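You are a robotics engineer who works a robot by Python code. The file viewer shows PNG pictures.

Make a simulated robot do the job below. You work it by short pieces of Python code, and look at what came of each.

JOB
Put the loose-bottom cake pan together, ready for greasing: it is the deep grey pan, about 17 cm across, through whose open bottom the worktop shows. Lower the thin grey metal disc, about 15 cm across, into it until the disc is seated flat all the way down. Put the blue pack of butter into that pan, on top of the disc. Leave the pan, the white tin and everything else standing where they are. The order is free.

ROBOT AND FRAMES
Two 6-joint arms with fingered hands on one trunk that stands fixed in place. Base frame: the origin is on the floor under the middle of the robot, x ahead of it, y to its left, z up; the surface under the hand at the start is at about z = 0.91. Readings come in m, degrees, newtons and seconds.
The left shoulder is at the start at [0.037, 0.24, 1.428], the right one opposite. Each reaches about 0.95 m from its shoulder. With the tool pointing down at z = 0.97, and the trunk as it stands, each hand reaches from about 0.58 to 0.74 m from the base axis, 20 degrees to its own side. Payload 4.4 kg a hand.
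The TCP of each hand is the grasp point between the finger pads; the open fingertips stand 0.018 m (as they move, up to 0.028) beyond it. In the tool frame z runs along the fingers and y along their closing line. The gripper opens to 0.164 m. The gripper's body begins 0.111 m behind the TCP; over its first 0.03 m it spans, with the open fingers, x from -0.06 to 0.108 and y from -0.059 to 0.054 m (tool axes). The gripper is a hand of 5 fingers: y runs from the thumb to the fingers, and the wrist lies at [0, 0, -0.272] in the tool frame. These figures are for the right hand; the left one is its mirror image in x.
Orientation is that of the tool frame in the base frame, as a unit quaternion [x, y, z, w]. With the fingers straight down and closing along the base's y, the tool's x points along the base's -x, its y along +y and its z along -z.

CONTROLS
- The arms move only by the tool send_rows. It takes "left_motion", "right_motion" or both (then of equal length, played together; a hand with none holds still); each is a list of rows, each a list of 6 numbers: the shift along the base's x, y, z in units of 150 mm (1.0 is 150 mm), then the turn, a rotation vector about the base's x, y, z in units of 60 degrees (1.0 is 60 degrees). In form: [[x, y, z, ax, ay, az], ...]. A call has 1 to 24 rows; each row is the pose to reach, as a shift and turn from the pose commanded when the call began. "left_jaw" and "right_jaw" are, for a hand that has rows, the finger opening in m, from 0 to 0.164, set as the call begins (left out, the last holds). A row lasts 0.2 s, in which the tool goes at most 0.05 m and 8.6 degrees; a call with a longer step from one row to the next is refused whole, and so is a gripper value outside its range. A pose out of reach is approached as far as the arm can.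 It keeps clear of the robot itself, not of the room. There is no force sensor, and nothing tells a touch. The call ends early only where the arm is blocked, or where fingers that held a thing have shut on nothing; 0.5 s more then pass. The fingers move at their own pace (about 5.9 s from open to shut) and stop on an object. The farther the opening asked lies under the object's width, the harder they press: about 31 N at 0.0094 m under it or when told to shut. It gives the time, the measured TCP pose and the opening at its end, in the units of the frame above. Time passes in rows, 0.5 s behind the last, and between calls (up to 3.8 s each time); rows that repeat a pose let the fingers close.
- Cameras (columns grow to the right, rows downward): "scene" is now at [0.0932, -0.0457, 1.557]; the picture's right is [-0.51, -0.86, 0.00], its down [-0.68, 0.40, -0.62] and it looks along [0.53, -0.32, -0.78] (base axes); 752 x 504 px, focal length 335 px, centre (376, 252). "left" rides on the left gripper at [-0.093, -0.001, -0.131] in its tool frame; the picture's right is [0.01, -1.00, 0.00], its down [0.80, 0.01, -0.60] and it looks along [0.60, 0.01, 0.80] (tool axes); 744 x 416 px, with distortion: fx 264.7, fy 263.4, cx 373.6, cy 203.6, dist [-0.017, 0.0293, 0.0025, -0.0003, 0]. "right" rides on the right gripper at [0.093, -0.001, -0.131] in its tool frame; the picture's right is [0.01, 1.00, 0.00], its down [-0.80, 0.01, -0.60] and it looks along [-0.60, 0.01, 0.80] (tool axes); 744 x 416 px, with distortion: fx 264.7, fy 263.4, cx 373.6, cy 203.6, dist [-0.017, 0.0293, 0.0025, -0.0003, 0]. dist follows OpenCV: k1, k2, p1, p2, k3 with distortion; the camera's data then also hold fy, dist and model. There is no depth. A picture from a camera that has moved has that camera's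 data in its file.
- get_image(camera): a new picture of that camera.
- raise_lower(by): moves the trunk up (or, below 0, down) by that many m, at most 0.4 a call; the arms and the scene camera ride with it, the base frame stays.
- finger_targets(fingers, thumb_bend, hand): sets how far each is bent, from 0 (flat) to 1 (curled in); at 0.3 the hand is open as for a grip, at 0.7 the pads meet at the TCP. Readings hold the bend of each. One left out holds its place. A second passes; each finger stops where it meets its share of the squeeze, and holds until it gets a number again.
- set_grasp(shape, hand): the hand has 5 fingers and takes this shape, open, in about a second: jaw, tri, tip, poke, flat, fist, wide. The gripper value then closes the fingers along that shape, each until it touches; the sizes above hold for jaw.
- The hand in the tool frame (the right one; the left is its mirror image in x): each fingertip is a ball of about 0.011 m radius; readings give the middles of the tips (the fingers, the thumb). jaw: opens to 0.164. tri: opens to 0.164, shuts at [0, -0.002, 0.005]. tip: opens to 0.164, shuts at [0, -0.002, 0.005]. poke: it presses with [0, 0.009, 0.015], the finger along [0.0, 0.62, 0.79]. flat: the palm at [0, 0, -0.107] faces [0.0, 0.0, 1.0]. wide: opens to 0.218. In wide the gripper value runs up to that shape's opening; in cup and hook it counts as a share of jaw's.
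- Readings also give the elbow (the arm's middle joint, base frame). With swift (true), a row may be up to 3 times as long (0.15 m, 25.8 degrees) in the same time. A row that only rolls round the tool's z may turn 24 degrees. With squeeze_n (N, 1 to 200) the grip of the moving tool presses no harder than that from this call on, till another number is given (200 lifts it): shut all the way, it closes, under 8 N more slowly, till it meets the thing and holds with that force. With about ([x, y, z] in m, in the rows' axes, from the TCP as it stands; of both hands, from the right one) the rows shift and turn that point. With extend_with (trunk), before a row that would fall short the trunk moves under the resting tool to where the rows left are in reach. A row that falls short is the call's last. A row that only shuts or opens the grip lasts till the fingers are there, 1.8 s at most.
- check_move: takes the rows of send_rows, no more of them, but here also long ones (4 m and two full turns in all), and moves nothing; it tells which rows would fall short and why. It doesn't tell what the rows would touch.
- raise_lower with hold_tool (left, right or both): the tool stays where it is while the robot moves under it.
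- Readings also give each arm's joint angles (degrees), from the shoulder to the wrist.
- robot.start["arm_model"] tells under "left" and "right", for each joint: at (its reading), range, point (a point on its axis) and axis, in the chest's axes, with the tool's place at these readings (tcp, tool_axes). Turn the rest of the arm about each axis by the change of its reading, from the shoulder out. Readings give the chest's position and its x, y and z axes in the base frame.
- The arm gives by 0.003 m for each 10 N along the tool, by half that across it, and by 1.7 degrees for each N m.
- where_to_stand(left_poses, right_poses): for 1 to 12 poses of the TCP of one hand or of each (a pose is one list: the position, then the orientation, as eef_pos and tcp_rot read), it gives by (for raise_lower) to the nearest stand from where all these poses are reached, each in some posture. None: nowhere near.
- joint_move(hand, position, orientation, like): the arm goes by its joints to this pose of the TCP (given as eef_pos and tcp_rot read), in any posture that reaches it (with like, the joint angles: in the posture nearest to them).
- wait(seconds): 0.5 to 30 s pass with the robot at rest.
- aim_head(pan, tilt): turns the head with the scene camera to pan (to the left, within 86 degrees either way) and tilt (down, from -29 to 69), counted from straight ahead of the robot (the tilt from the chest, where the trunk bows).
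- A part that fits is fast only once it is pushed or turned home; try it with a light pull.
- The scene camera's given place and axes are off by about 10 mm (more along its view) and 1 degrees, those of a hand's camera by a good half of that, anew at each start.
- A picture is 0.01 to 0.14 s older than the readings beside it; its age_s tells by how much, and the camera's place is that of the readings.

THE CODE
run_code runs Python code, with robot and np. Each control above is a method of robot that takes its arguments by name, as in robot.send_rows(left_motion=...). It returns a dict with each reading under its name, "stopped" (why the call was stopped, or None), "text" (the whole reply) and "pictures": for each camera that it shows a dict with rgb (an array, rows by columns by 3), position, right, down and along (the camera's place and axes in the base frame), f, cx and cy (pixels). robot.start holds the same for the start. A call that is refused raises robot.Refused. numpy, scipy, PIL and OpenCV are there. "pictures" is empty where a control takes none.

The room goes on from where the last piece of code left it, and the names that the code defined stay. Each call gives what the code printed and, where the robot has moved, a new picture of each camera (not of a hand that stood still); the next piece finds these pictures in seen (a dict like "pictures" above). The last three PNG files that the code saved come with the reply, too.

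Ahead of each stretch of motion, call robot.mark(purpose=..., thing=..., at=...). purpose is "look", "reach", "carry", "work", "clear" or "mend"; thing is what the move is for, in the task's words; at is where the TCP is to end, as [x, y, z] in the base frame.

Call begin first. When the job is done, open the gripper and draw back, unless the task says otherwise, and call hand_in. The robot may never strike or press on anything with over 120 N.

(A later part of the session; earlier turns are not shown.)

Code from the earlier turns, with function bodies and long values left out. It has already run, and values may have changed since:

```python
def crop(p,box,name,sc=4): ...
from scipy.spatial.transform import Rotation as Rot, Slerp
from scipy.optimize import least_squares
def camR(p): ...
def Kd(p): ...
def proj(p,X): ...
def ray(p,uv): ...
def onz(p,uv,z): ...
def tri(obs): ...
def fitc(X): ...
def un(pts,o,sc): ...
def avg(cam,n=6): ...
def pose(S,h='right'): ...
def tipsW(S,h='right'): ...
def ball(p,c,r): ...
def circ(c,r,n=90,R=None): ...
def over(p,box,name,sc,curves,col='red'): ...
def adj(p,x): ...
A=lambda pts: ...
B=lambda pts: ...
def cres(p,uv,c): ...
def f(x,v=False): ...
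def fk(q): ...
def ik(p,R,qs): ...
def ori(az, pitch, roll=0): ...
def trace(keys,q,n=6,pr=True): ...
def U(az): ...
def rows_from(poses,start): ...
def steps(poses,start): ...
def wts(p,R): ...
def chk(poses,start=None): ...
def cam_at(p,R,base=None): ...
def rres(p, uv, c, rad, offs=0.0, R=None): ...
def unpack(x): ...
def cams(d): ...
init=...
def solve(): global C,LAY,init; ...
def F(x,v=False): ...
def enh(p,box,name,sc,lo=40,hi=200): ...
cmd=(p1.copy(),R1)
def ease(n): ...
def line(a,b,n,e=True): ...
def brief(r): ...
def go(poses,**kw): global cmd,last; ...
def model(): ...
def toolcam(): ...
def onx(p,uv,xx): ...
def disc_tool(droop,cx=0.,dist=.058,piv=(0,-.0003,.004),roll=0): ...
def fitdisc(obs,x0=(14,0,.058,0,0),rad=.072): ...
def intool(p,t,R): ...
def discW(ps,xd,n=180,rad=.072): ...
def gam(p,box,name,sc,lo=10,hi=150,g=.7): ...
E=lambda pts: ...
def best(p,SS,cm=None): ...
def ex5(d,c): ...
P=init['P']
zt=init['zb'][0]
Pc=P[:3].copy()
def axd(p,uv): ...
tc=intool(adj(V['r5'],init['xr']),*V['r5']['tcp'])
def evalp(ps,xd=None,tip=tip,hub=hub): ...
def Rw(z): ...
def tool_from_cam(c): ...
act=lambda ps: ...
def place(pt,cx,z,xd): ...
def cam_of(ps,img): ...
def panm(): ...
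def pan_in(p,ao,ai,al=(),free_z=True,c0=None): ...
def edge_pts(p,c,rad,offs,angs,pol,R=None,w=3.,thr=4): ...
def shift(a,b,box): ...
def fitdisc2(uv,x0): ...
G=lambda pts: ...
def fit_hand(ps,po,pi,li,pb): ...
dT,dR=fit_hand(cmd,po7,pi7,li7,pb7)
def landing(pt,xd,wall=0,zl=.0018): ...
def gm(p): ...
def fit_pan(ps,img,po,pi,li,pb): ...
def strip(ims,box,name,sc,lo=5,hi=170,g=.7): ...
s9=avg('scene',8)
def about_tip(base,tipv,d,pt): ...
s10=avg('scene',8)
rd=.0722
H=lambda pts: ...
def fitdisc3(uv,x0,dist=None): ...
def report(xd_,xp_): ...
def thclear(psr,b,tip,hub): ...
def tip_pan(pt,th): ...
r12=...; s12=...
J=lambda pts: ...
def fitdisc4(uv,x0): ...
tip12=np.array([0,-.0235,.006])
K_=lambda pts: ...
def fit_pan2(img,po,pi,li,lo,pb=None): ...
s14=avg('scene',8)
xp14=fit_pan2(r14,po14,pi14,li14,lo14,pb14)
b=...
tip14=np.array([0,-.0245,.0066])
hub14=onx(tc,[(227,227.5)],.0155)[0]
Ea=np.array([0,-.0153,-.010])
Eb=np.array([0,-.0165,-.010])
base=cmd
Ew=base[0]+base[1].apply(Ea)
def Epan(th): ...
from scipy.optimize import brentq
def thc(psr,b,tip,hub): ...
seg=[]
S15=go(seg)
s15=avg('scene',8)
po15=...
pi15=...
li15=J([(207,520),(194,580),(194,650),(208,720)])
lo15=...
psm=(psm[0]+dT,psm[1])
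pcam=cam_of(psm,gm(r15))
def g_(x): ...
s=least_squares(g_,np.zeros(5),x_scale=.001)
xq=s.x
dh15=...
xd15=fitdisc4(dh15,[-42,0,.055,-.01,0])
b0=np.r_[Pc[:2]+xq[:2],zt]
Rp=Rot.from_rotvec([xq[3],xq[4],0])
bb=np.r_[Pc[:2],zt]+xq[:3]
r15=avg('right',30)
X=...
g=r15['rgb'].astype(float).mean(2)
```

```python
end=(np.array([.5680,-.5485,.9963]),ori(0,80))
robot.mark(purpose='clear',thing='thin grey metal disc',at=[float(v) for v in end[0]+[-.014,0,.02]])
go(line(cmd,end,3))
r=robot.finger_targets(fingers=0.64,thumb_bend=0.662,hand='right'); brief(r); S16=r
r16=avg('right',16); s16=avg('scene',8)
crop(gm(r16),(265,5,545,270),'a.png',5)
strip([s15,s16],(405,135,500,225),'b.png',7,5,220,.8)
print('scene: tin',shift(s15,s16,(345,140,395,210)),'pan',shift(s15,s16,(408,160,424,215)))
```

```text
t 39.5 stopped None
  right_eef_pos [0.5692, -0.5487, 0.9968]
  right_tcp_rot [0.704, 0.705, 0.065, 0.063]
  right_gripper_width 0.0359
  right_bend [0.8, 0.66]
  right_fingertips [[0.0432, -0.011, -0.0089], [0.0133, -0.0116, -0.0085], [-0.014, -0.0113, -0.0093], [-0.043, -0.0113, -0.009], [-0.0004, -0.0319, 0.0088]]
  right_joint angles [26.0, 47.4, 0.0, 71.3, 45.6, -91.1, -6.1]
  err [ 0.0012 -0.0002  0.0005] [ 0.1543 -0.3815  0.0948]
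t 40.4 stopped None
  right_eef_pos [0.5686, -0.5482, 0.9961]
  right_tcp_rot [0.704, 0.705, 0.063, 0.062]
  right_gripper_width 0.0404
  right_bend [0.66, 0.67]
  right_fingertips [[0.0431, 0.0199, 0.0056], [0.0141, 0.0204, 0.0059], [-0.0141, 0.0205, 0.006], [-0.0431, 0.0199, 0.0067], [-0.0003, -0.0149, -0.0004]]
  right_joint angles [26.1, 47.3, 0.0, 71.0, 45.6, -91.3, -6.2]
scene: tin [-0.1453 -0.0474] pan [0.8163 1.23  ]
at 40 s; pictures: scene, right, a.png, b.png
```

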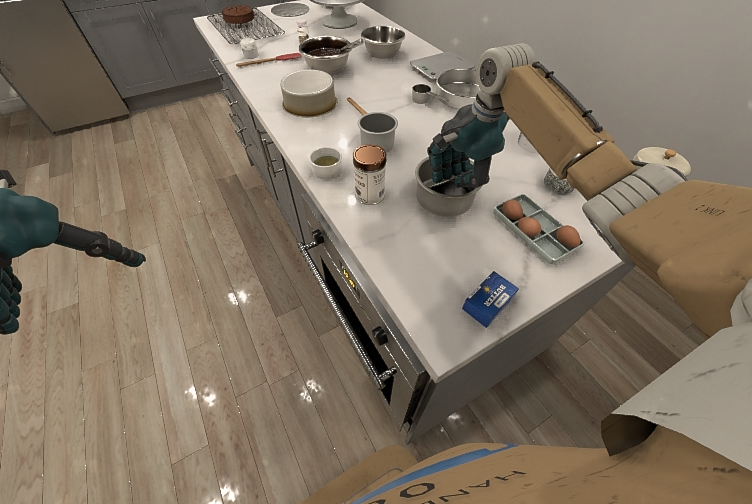

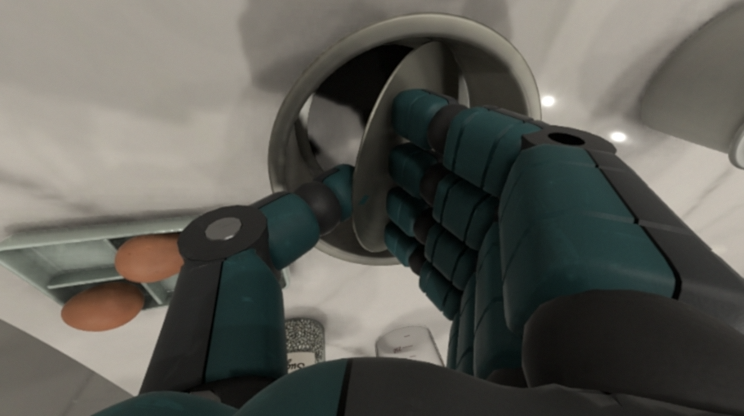

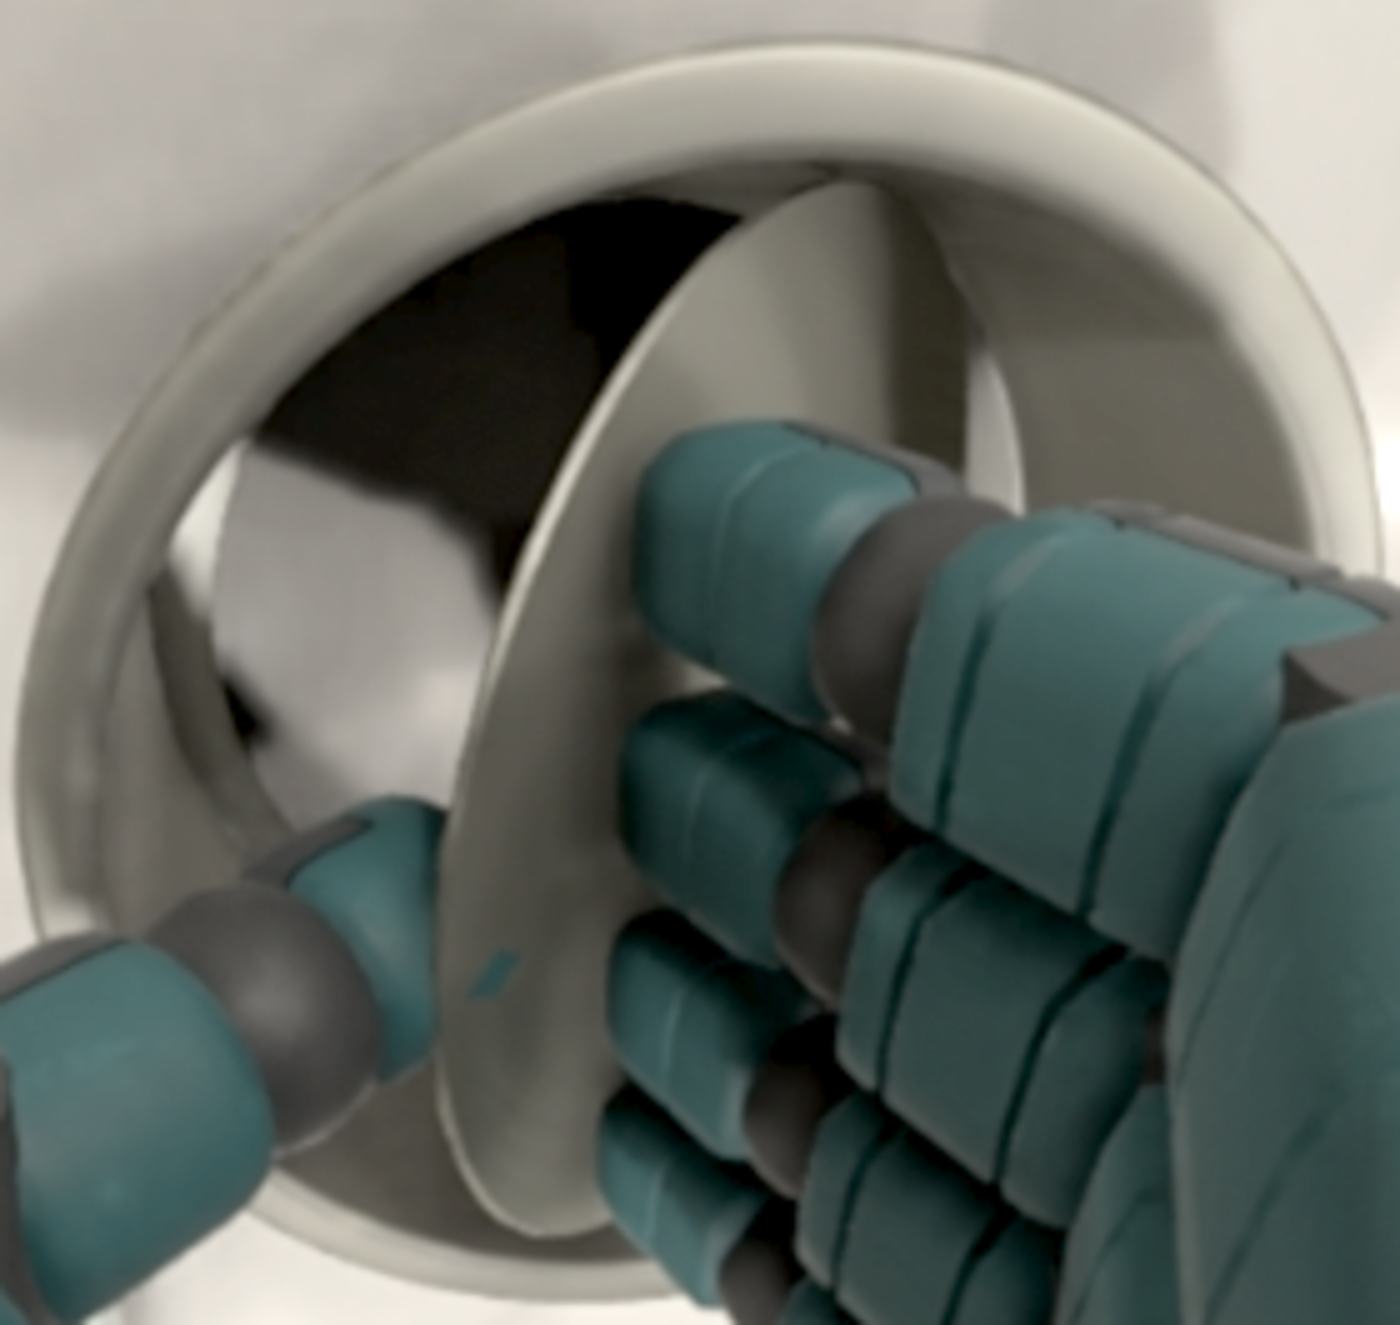

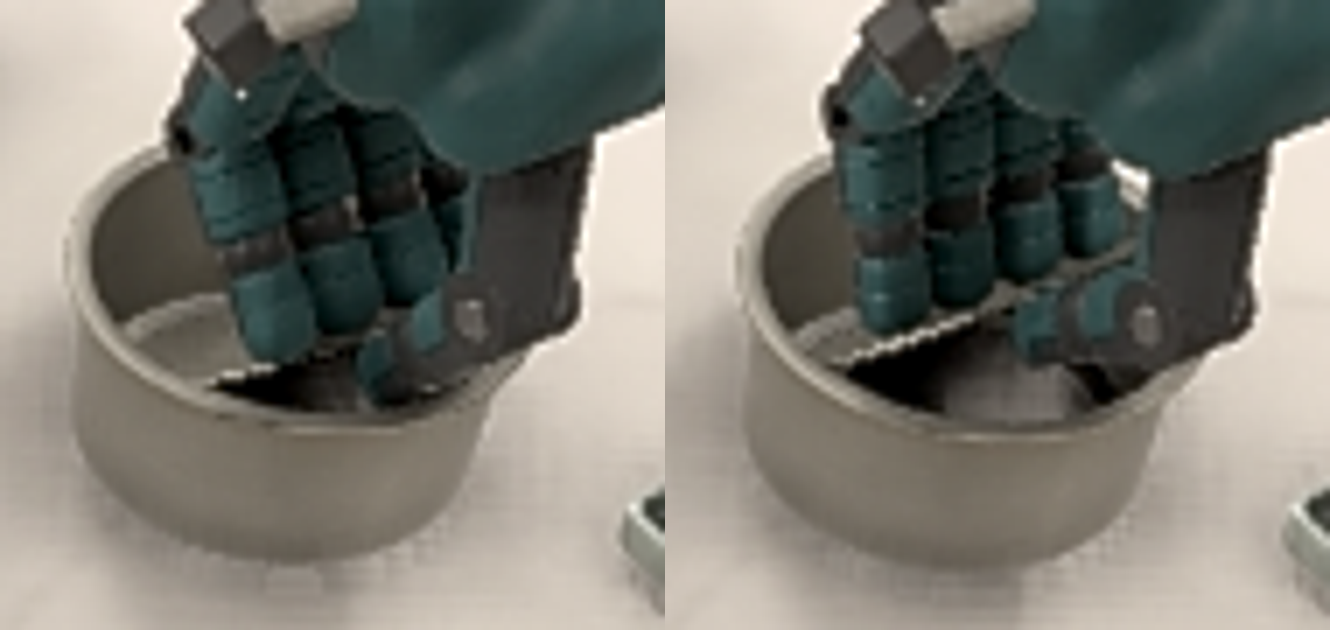

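```python
po16=J([(830,38),(700,50),(570,85),(440,143),(960,50),(1100,100),(1220,186),(1315,305),(1368,440),(1384,560),(110,470),(45,600),(16,750),(30,910),(245,1206),(350,1263),(460,1293),(580,1303),(680,1295)])
pi16=J([(830,152),(680,170),(540,215),(400,296),(275,405),(180,520),(970,172),(1110,235),(1220,335),(1295,465),(1315,545),(290,1166),(380,1222),(480,1253),(620,1260)])
li16=J([(245,455),(220,540),(213,620),(224,700),(250,770),(285,828),(640,200),(690,204),(735,215)])
lo16=J([(990,355),(1015,430),(1026,505),(152,630),(168,720),(200,785)])
xp16=fit_pan2(r16,po16,pi16,li16,lo16)
dh16=J([(850,181),(780,200),(700,265),(630,345),(570,445),(520,555),(480,680),(452,800),(434,940),(435,1070),(458,1170),(495,1222),(545,1237),(598,1222),(900,197),(940,250),(965,340),(966,420),(962,480)])
xd16=fitdisc4(dh16,[-36,0,.055,-.005,0]); psr,b=report(xd16,xp16)
X=discW(psr,xd16,721,rd); print('high',X[X[:,2].argmax()]-b, psr[1].inv().apply(X[X[:,2].argmax()]-psr[0]))
c_,R_=disc_tool(xd16[0],xd16[1],xd16[2],(0,xd16[3],.004),xd16[4]); print('tips off plane',R_.inv().apply(np.array(S16['right_fingertips'])-c_))
tip16=np.array([0,-.0149,-.0004]); hub16=onx(tc,[(223,228.5)],.0155)[0]; hub16[0]=0; print(hub16,thclear(psr,b,tip16,hub16))
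over(cam_of(psr,gm(r16)),(420,40,485,125),'b.png',10,[circ(b+[0,0,.0012],.0642,180),discW(psr,xd16,360,rd)])
```

```text
[0.0071 0.0008 0.0001] [ 0.085  -0.4507  0.    ] [ 1.7  1.4  1.1  0.9  1.9  1.4  0.7  0.4  0.3  0.5 -0.2  1.4  1.5  1.2 -1.  -0.4 -0.6 -0.8 -1.1 -1.  -1.6 -1.8 -2.3 -2.3 -1.1 -1.1 -1.2 -1.   0.2  0.8 -2.1
 -0.5  0.1 -0.2 -0.2 -0.5 -0.   0.5  1.3  2.9 -0.5 -0.   0.  -1.3 -0.5  0.8 -0.8  0.1 -1.6  0.3 -1.6  0. ]
[-35.0665  -0.0013   0.0447   0.0049  -0.1642] [-0.9 -1.  -1.   1.5  1.9  1.7 -0.1 -1.2 -2.  -1.4  0.5  2.   0.3 -1.8  0.1  0.5  1.3 -0.  -0.6] [0.1384 0.0002 0.0004 0.0002 0.2033]
   low [ 0.0617 -0.0006 -0.0007] tilt 44.5 centre [ 0.0102 -0.0007  0.0499] walls 0.073 0.0743
high [-0.0413 -0.0008  0.1006] [-0.0014 -0.0109 -0.0185]
tips off plane [[ 0.0444  0.0346  0.0115]
 [ 0.0154  0.0342  0.0116]
 [-0.0128  0.0341  0.0116]
 [-0.0418  0.0339  0.0106]
 [ 0.0011  0.0596 -0.0137]]
[ 0.     -0.0581 -0.051 ] (np.float64(0.0131), array([-0.0419,  0.0005,  0.082 ]))
at 40 s; pictures: b.png
```

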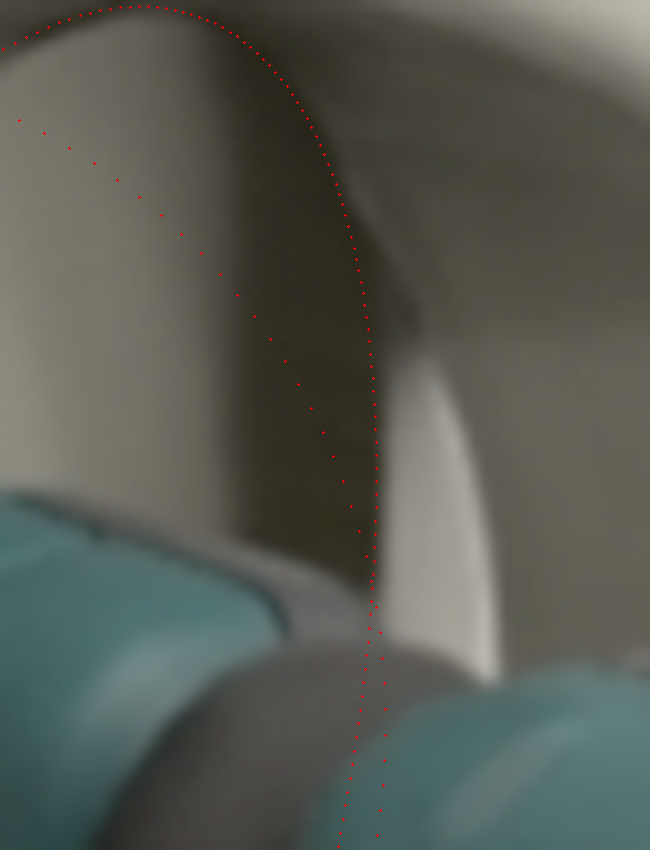

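```python
dirn=np.array([-np.cos(np.radians(54)),0,np.sin(np.radians(54))])
seg=[(cmd[0]+dirn*d,cmd[1]) for d in (.0007,.0015,.003,.006,.011,.018,.026,.034,.040,.043)]
S17=go(seg,right_jaw=0.03)
r17=avg('right',16); s17=avg('scene',8)
crop(gm(r17),(270,0,550,260),'a.png',4)
strip([s16,s17],(405,135,500,225),'b.png',7,5,220,.8)
print('scene: tin',shift(s16,s17,(345,140,395,210)),'pan',shift(s16,s17,(408,160,424,215)))
```

```text
t 43.8 stopped None
  right_eef_pos [0.5431, -0.5481, 1.0317]
  right_tcp_rot [0.705, 0.704, 0.061, 0.06]
  right_gripper_width 0.0292
  right_bend [0.63, 0.63]
  right_fingertips [[0.0435, 0.0272, 0.0078], [0.0147, 0.0269, 0.0069], [-0.0142, 0.0274, 0.0075], [-0.0429, 0.0269, 0.0074], [-0.001, -0.0278, 0.0035]]
  right_joint angles [22.6, 52.6, 0.0, 79.8, 51.4, -94.9, -1.5]
  err [0.0004 0.0004 0.0006] [ 0.0878  0.1834 -0.0737]
scene: tin [-0.0372  0.0063] pan [-0.0406 -0.2404]
at 44 s; pictures: scene, right, a.png, b.png
```

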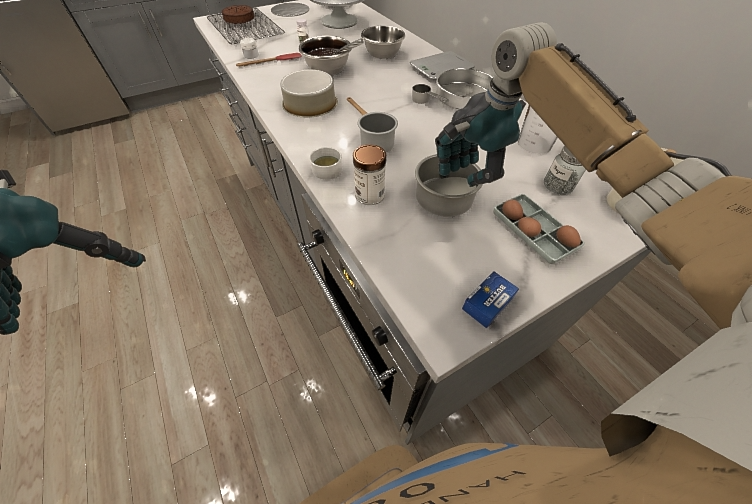

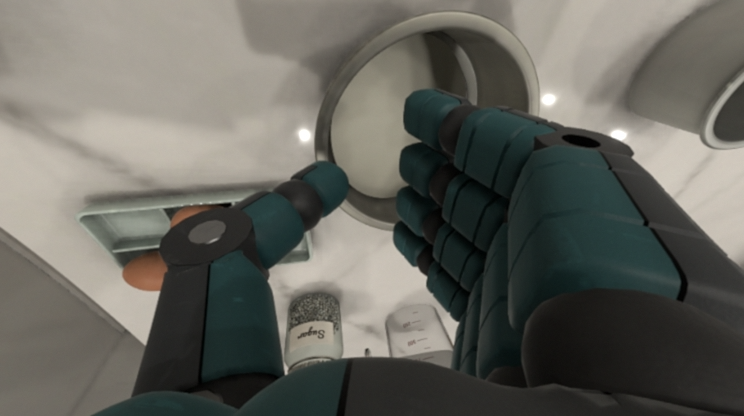

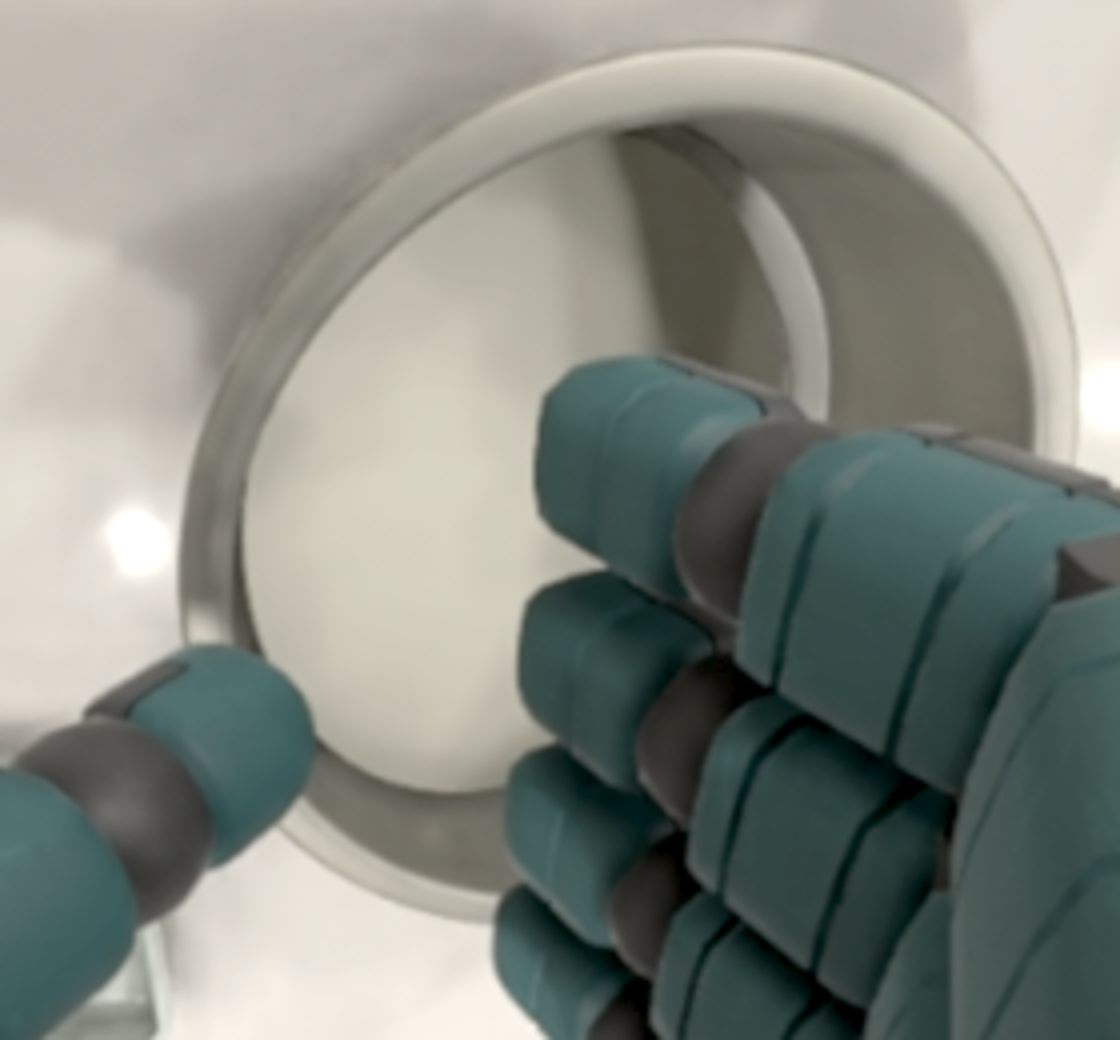

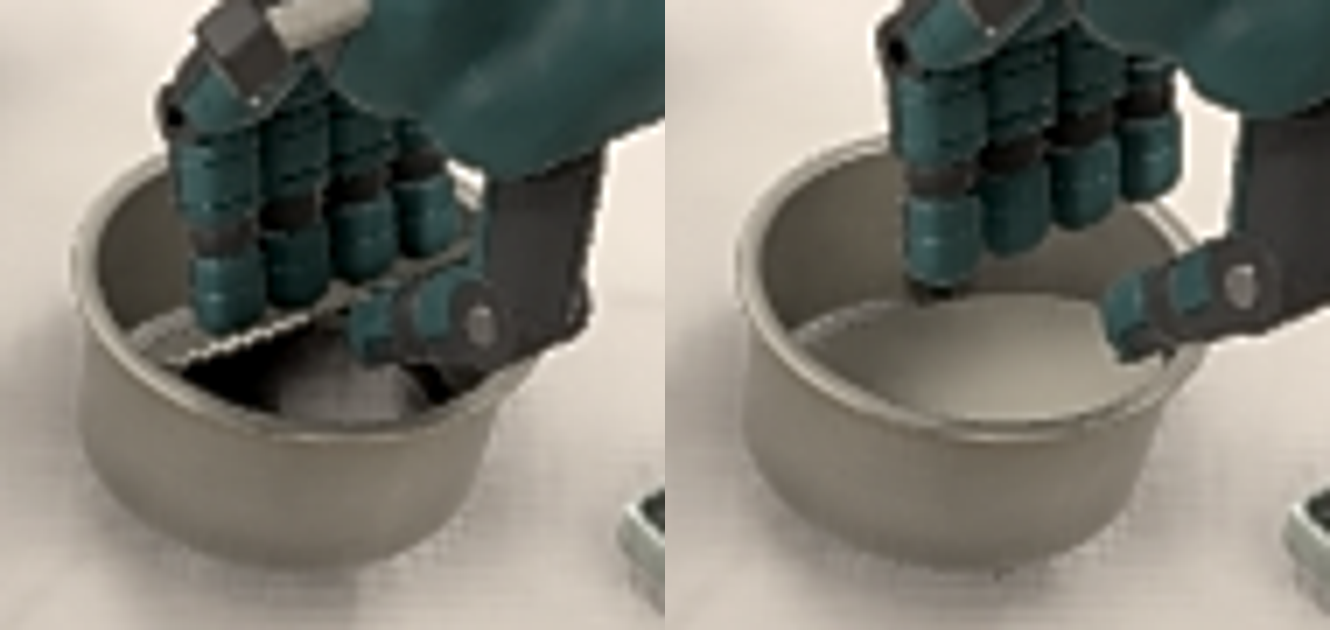

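```python
L_=lambda pts:un(pts,(270,0),4)
po17=L_([(735,42),(630,55),(520,92),(430,150),(840,59),(940,113),(1020,200),(1065,300),(1080,420),(215,400),(185,490),(177,570),(182,640),(285,835),(350,885),(420,912),(485,921)])
pi17=L_([(720,120),(600,136),(490,182),(390,255),(305,350),(255,450),(235,540),(238,630),(820,138),(910,185),(985,265),(1025,360),(1034,440),(315,805),(370,852),(430,880),(490,891)])
li17=L_([(790,385),(789,370)])
lo17=L_([(700,138),(745,172),(790,228),(820,300),(831,380),(829,415)])
xp17=fit_pan2(r17,po17,pi17,li17,lo17)
dh17=L_([(243,520),(246,590),(262,650),(325,745),(380,779),(450,793),(498,788),(640,140),(690,165),(735,210),(765,270),(783,340)])
def fitdisc5(p,uv,x0):
    def g(x): return rres(p,uv,x[:3],rd-.0007,.0007,Rot.from_rotvec([x[3],x[4],0]))/.4
    s=least_squares(g,x0,x_scale=.001); print(np.round(s.fun,1),np.sqrt(np.diag(np.linalg.inv(s.jac.T@s.jac)))); return s.x
psr=(act(cmd)[0],Rot.from_rotvec(xp17[3:])*act(cmd)[1]); b=np.r_[Pc[:2],zt]+xp17[:3]; rd=.0718
w=fitdisc5(cam_of(psr,r17),dh17,np.r_[b+[-.005,0,.024],0,.33]); Rd=Rot.from_rotvec([w[3],w[4],0]); X=circ(w[:3],rd,721,Rd)
print('centre',w[:3]-b,'tilt',np.degrees(w[3:]),'low',X[X[:,2].argmin()]-b,'high',X[X[:,2].argmax()]-b)
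rr=np.linalg.norm(X[:,:2]-b[:2],axis=1)
for sg in (1,-1):
    m=(X[:,1]-b[1])*sg>0; k=rr[m].argmax(); print(rr[m][k],X[m][k]-b)
over(adj(s17,init['xs']),(405,140,500,225),'b.png',10,[X[::12],circ(b+[0,0,.0734],P[3],60)])
strip([r17],(425,25,490,110),'a.png',12,20,140,1)
```

```text
[ 0.007   0.0006 -0.0013] [ 0.1789 -0.0144  0.    ] [ 2.   1.3  1.  -0.7  1.9  0.9  0.3  0.3  0.8  1.3  1.9  1.7  1.6  0.6  1.1  0.1 -1.5 -1.1 -1.1 -1.2 -1.3 -0.7 -1.  -1.7 -2.7 -1.5 -1.6 -1.  -0.   0.7 -1.5
 -0.6 -0.4 -1.1  0.3  0.2 -0.6 -0.8 -0.8 -0.6  0.3  0.5  0.6 -0.1  0. ]
[-0.1  0.3 -0.2 -0.1 -0.   0.1 -0.1 -0.3  0.2  0.4 -0.4  0.1] [0.0002 0.0004 0.0005 0.0114 0.0084]
centre [-0.005  -0.0008  0.0266] tilt [-3.067  20.0202] low [0.0617 0.0091 0.0017] high [-0.0716 -0.0108  0.0514]
0.07320749363423279 [-0.051   0.0525  0.0404]
0.07331297341238971 [-0.0323 -0.0658  0.0402]
at 44 s; pictures: b.png, a.png
```

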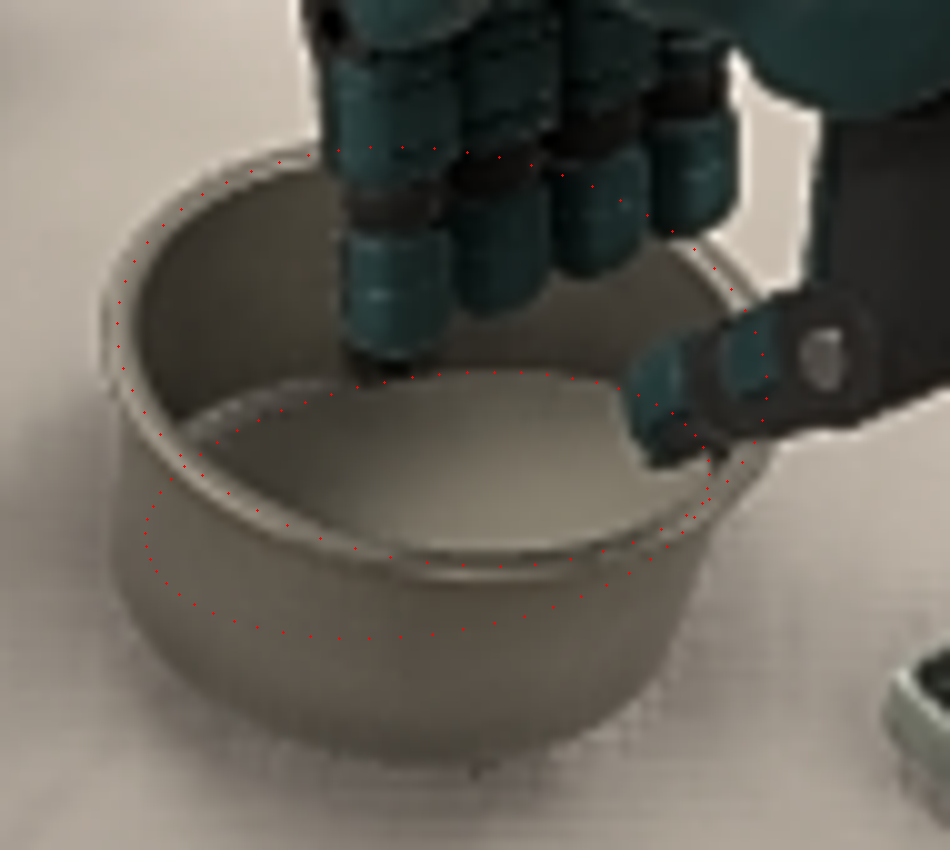

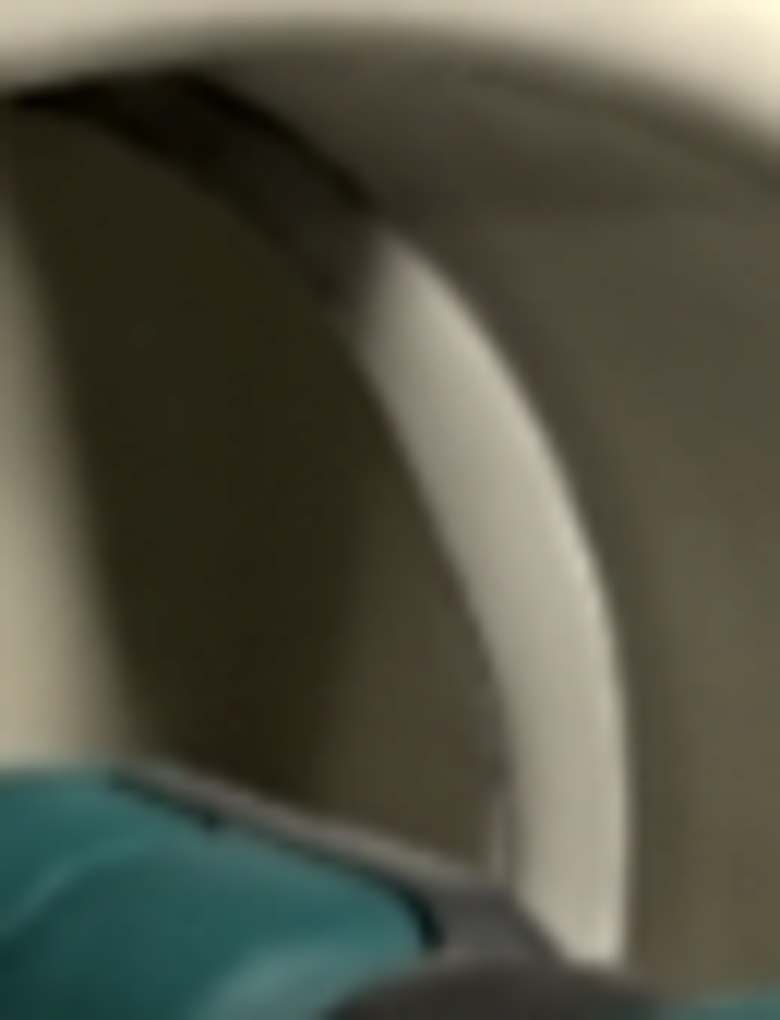

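```python
bC=b-dT   # pan base centre in commanded coordinates
print(bC)
azp=-25; Rp_=ori(azp,88); little=np.array([-.043,.029,.008]); tx=np.array([-U(azp)[1],U(azp)[0],0])
def lp(row,z): return bC-U(azp)*row-tx*.043+[0,0,z]-Rp_.apply(little)
from scipy.interpolate import PchipInterpolator
def spline(keys,ts,n):
    f=PchipInterpolator(ts,np.array([k[0] for k in keys])); sl=Slerp(ts,Rot.concatenate([k[1] for k in keys]))
    return [(f(t),sl(t)) for t in np.linspace(ts[0],ts[-1],n+1)[1:]]
keys=[cmd,(lp(.040,.100),Rp_),(lp(.040,.072),Rp_),(lp(.0365,.059),Rp_),(lp(.038,.0475),Rp_)]
seg=spline(keys,[0,5,8,10,15],15)
for p,R in seg:
    T=p+R.apply(np.array([[.043,.029,.008],[-.043,.029,.008],[0,-.032,.004]]))-bC; print(p,np.linalg.norm(T[:,:2],axis=1),T[:,2])
t=chk(seg,cmd); print(steps(seg,cmd),t)
if t.startswith('every'):
    robot.mark(purpose='work',thing='thin grey metal disc',at=[float(v) for v in seg[-1][0]])
    S18=go(seg,right_jaw=0.036); r18=avg('right',12); s18=avg('scene',8)
    crop(gm(r18),(290,0,590,280),'a.png',4)
    strip([s17,s18],(405,135,500,225),'b.png',7,5,220,.8)
```

```text
[ 0.595  -0.5492  0.9106]
[ 0.5395 -0.5396  1.0304] [0.0545 0.0464 0.0874] [0.1163 0.1159 0.1111]
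[ 0.5366 -0.5318  1.0284] [0.0588 0.0474 0.0922] [0.1136 0.113  0.1101]
[ 0.5343 -0.5255  1.0255] [0.0613 0.0502 0.0966] [0.1099 0.1092 0.108 ]
[ 0.5328 -0.5214  1.0218] [0.0614 0.0542 0.0998] [0.1052 0.1048 0.1052]
[ 0.5323 -0.5199  1.0176] [0.0587 0.0587 0.1011] [0.1    0.1    0.1019]
[ 0.5323 -0.5199  1.0101] [0.0587 0.0587 0.1011] [0.0925 0.0925 0.0943]
[ 0.5323 -0.5199  0.9992] [0.0587 0.0587 0.1011] [0.0816 0.0816 0.0835]
[ 0.5323 -0.5199  0.9896] [0.0587 0.0587 0.1011] [0.072  0.072  0.0739]
[ 0.5339 -0.5207  0.9821] [0.0576 0.0576 0.0994] [0.0645 0.0645 0.0664]
[ 0.5354 -0.5214  0.9766] [0.0564 0.0564 0.0976] [0.059  0.059  0.0609]
[ 0.5354 -0.5214  0.9731] [0.0564 0.0564 0.0976] [0.0555 0.0555 0.0573]
[ 0.5354 -0.5214  0.9699] [0.0565 0.0565 0.0977] [0.0523 0.0523 0.0542]
[ 0.5352 -0.5213  0.9674] [0.0566 0.0566 0.0979] [0.0498 0.0498 0.0517]
[ 0.5348 -0.5211  0.9657] [0.0569 0.0569 0.0984] [0.0481 0.0481 0.05  ]
[ 0.5341 -0.5208  0.9651] [0.0574 0.0574 0.0991] [0.0475 0.0475 0.0494]
(np.float64(0.010823669067850261), np.float64(5.245878553466818)) every row is in reach
right fingertips at the last pose, as now bent (base frame): [[0.577, -0.493, 0.959], [0.565, -0.52, 0.959], [0.553, -0.545, 0.959], [0.541, -0.571, 0.959], [0.509, -0.509, 0.961]]
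t 47.0 stopped None
  right_eef_pos [0.5366, -0.5217, 0.9737]
  right_tcp_rot [0.841, 0.54, 0.007, 0.025]
  right_gripper_width 0.036
  right_bend [0.61, 0.61]
  right_fingertips [[0.0431, 0.0293, 0.0068], [0.0141, 0.0288, 0.005], [-0.0139, 0.0287, 0.0058], [-0.0423, 0.0292, 0.0058], [0.0002, -0.0314, 0.0034]]
  right_joint angles [25.8, 42.7, 0.0, 72.9, 38.7, -99.2, 20.2]
  err [ 0.0025 -0.0009  0.0086] [-1.1469 -0.401   0.3932]
at 47 s; pictures: scene, right, a.png, b.png
```

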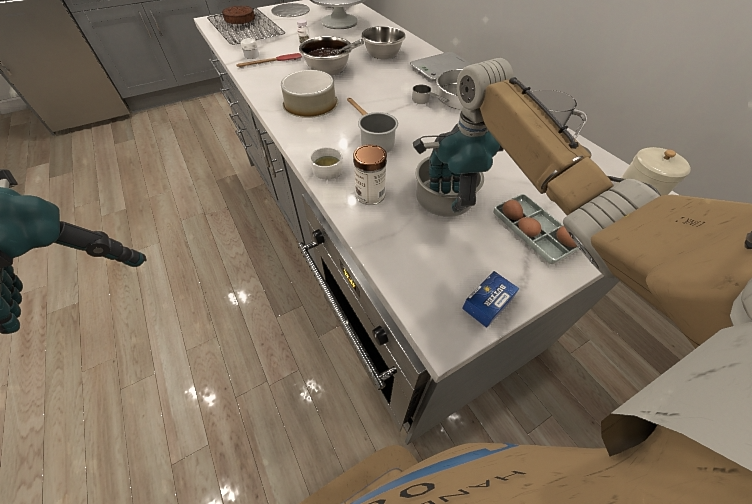

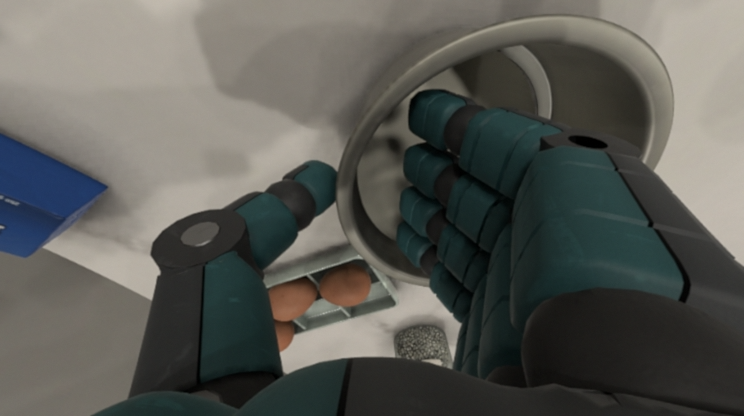

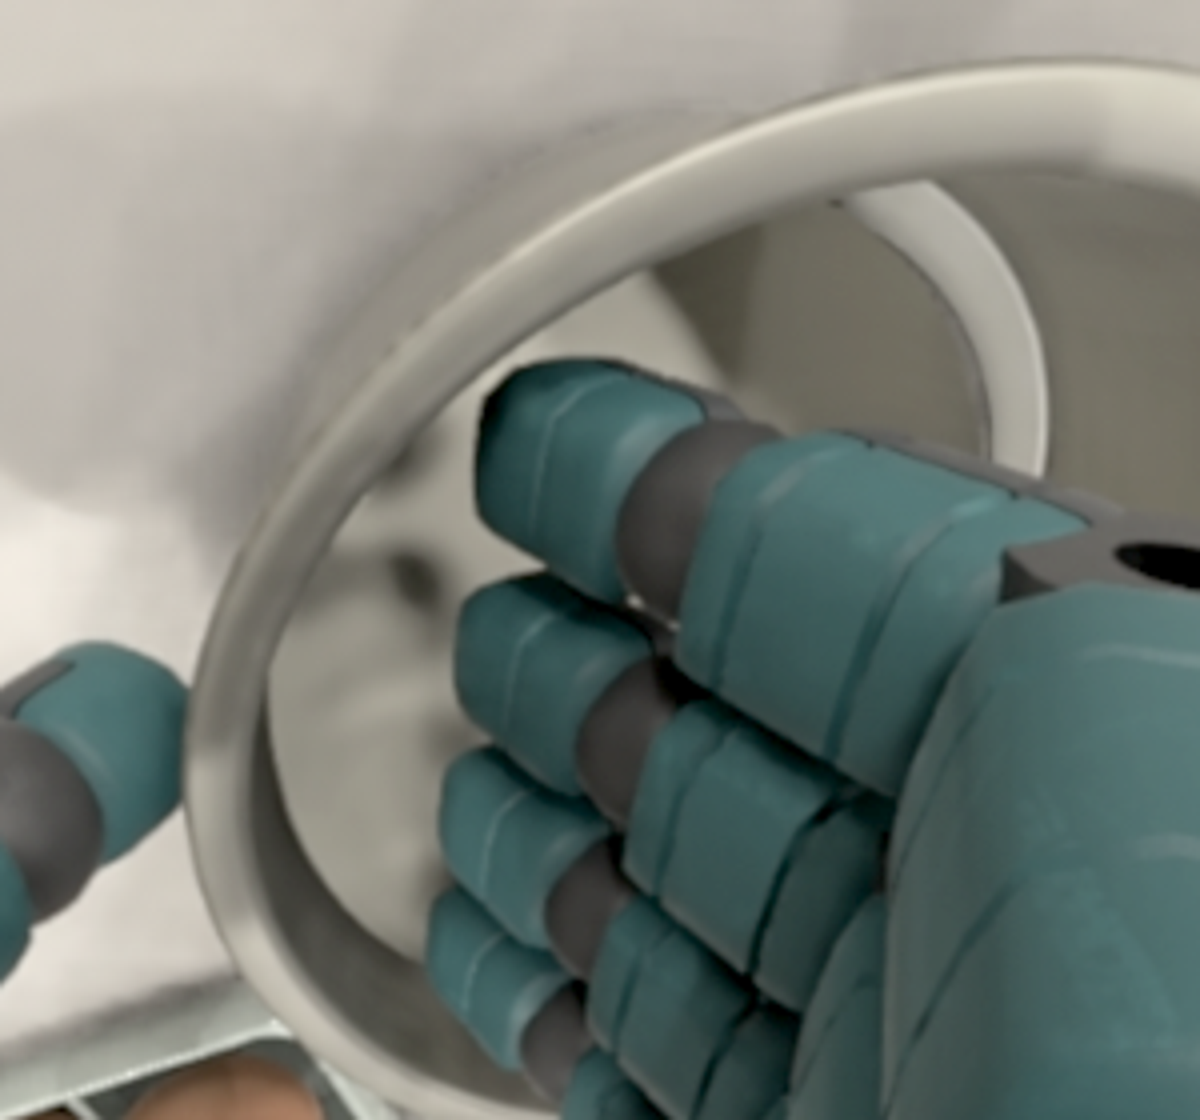

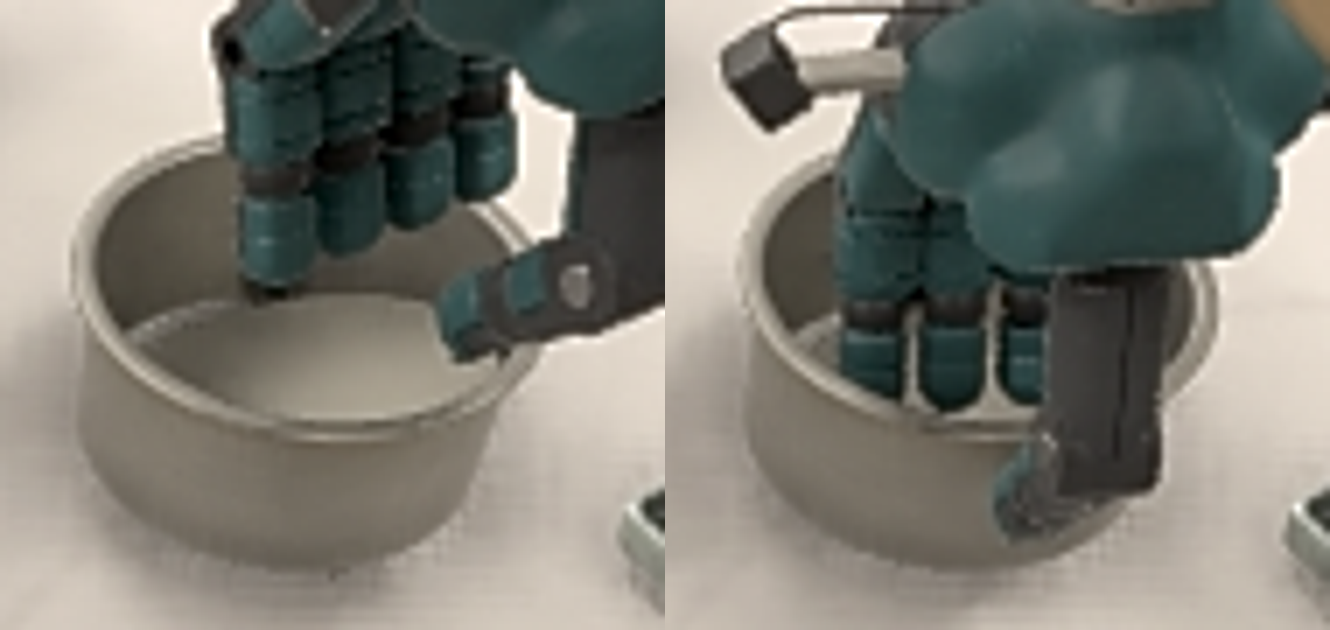

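```python
seg=[(cmd[0]+[0,0,dz],cmd[1]) for dz in (.0003,.0007,.0013,.002,.003,.004,.0045)]
S19=go(seg,right_jaw=0.012); r19=avg('right',12); s19=avg('scene',8)
crop(gm(r19),(290,0,590,290),'a.png',4)
strip([s18,s19],(405,135,500,225),'b.png',7,5,220,.8)
```

```text
t 49.2 stopped None
  right_eef_pos [0.5368, -0.5226, 0.9738]
  right_tcp_rot [0.841, 0.54, 0.008, 0.033]
  right_gripper_width 0.0263
  right_bend [0.65, 0.65]
  right_fingertips [[0.0432, 0.0207, 0.0053], [0.0138, 0.0204, 0.0049], [-0.0133, 0.0211, 0.0054], [-0.0431, 0.021, 0.005], [-0.0006, -0.0216, 0.0013]]
  right_joint angles [25.3, 42.7, 0.0, 74.1, 38.2, -98.9, 20.7]
  err [ 0.0027 -0.0018  0.0042] [-1.8582 -0.9901  0.3862]
at 49 s; pictures: scene, right, a.png, b.png
```

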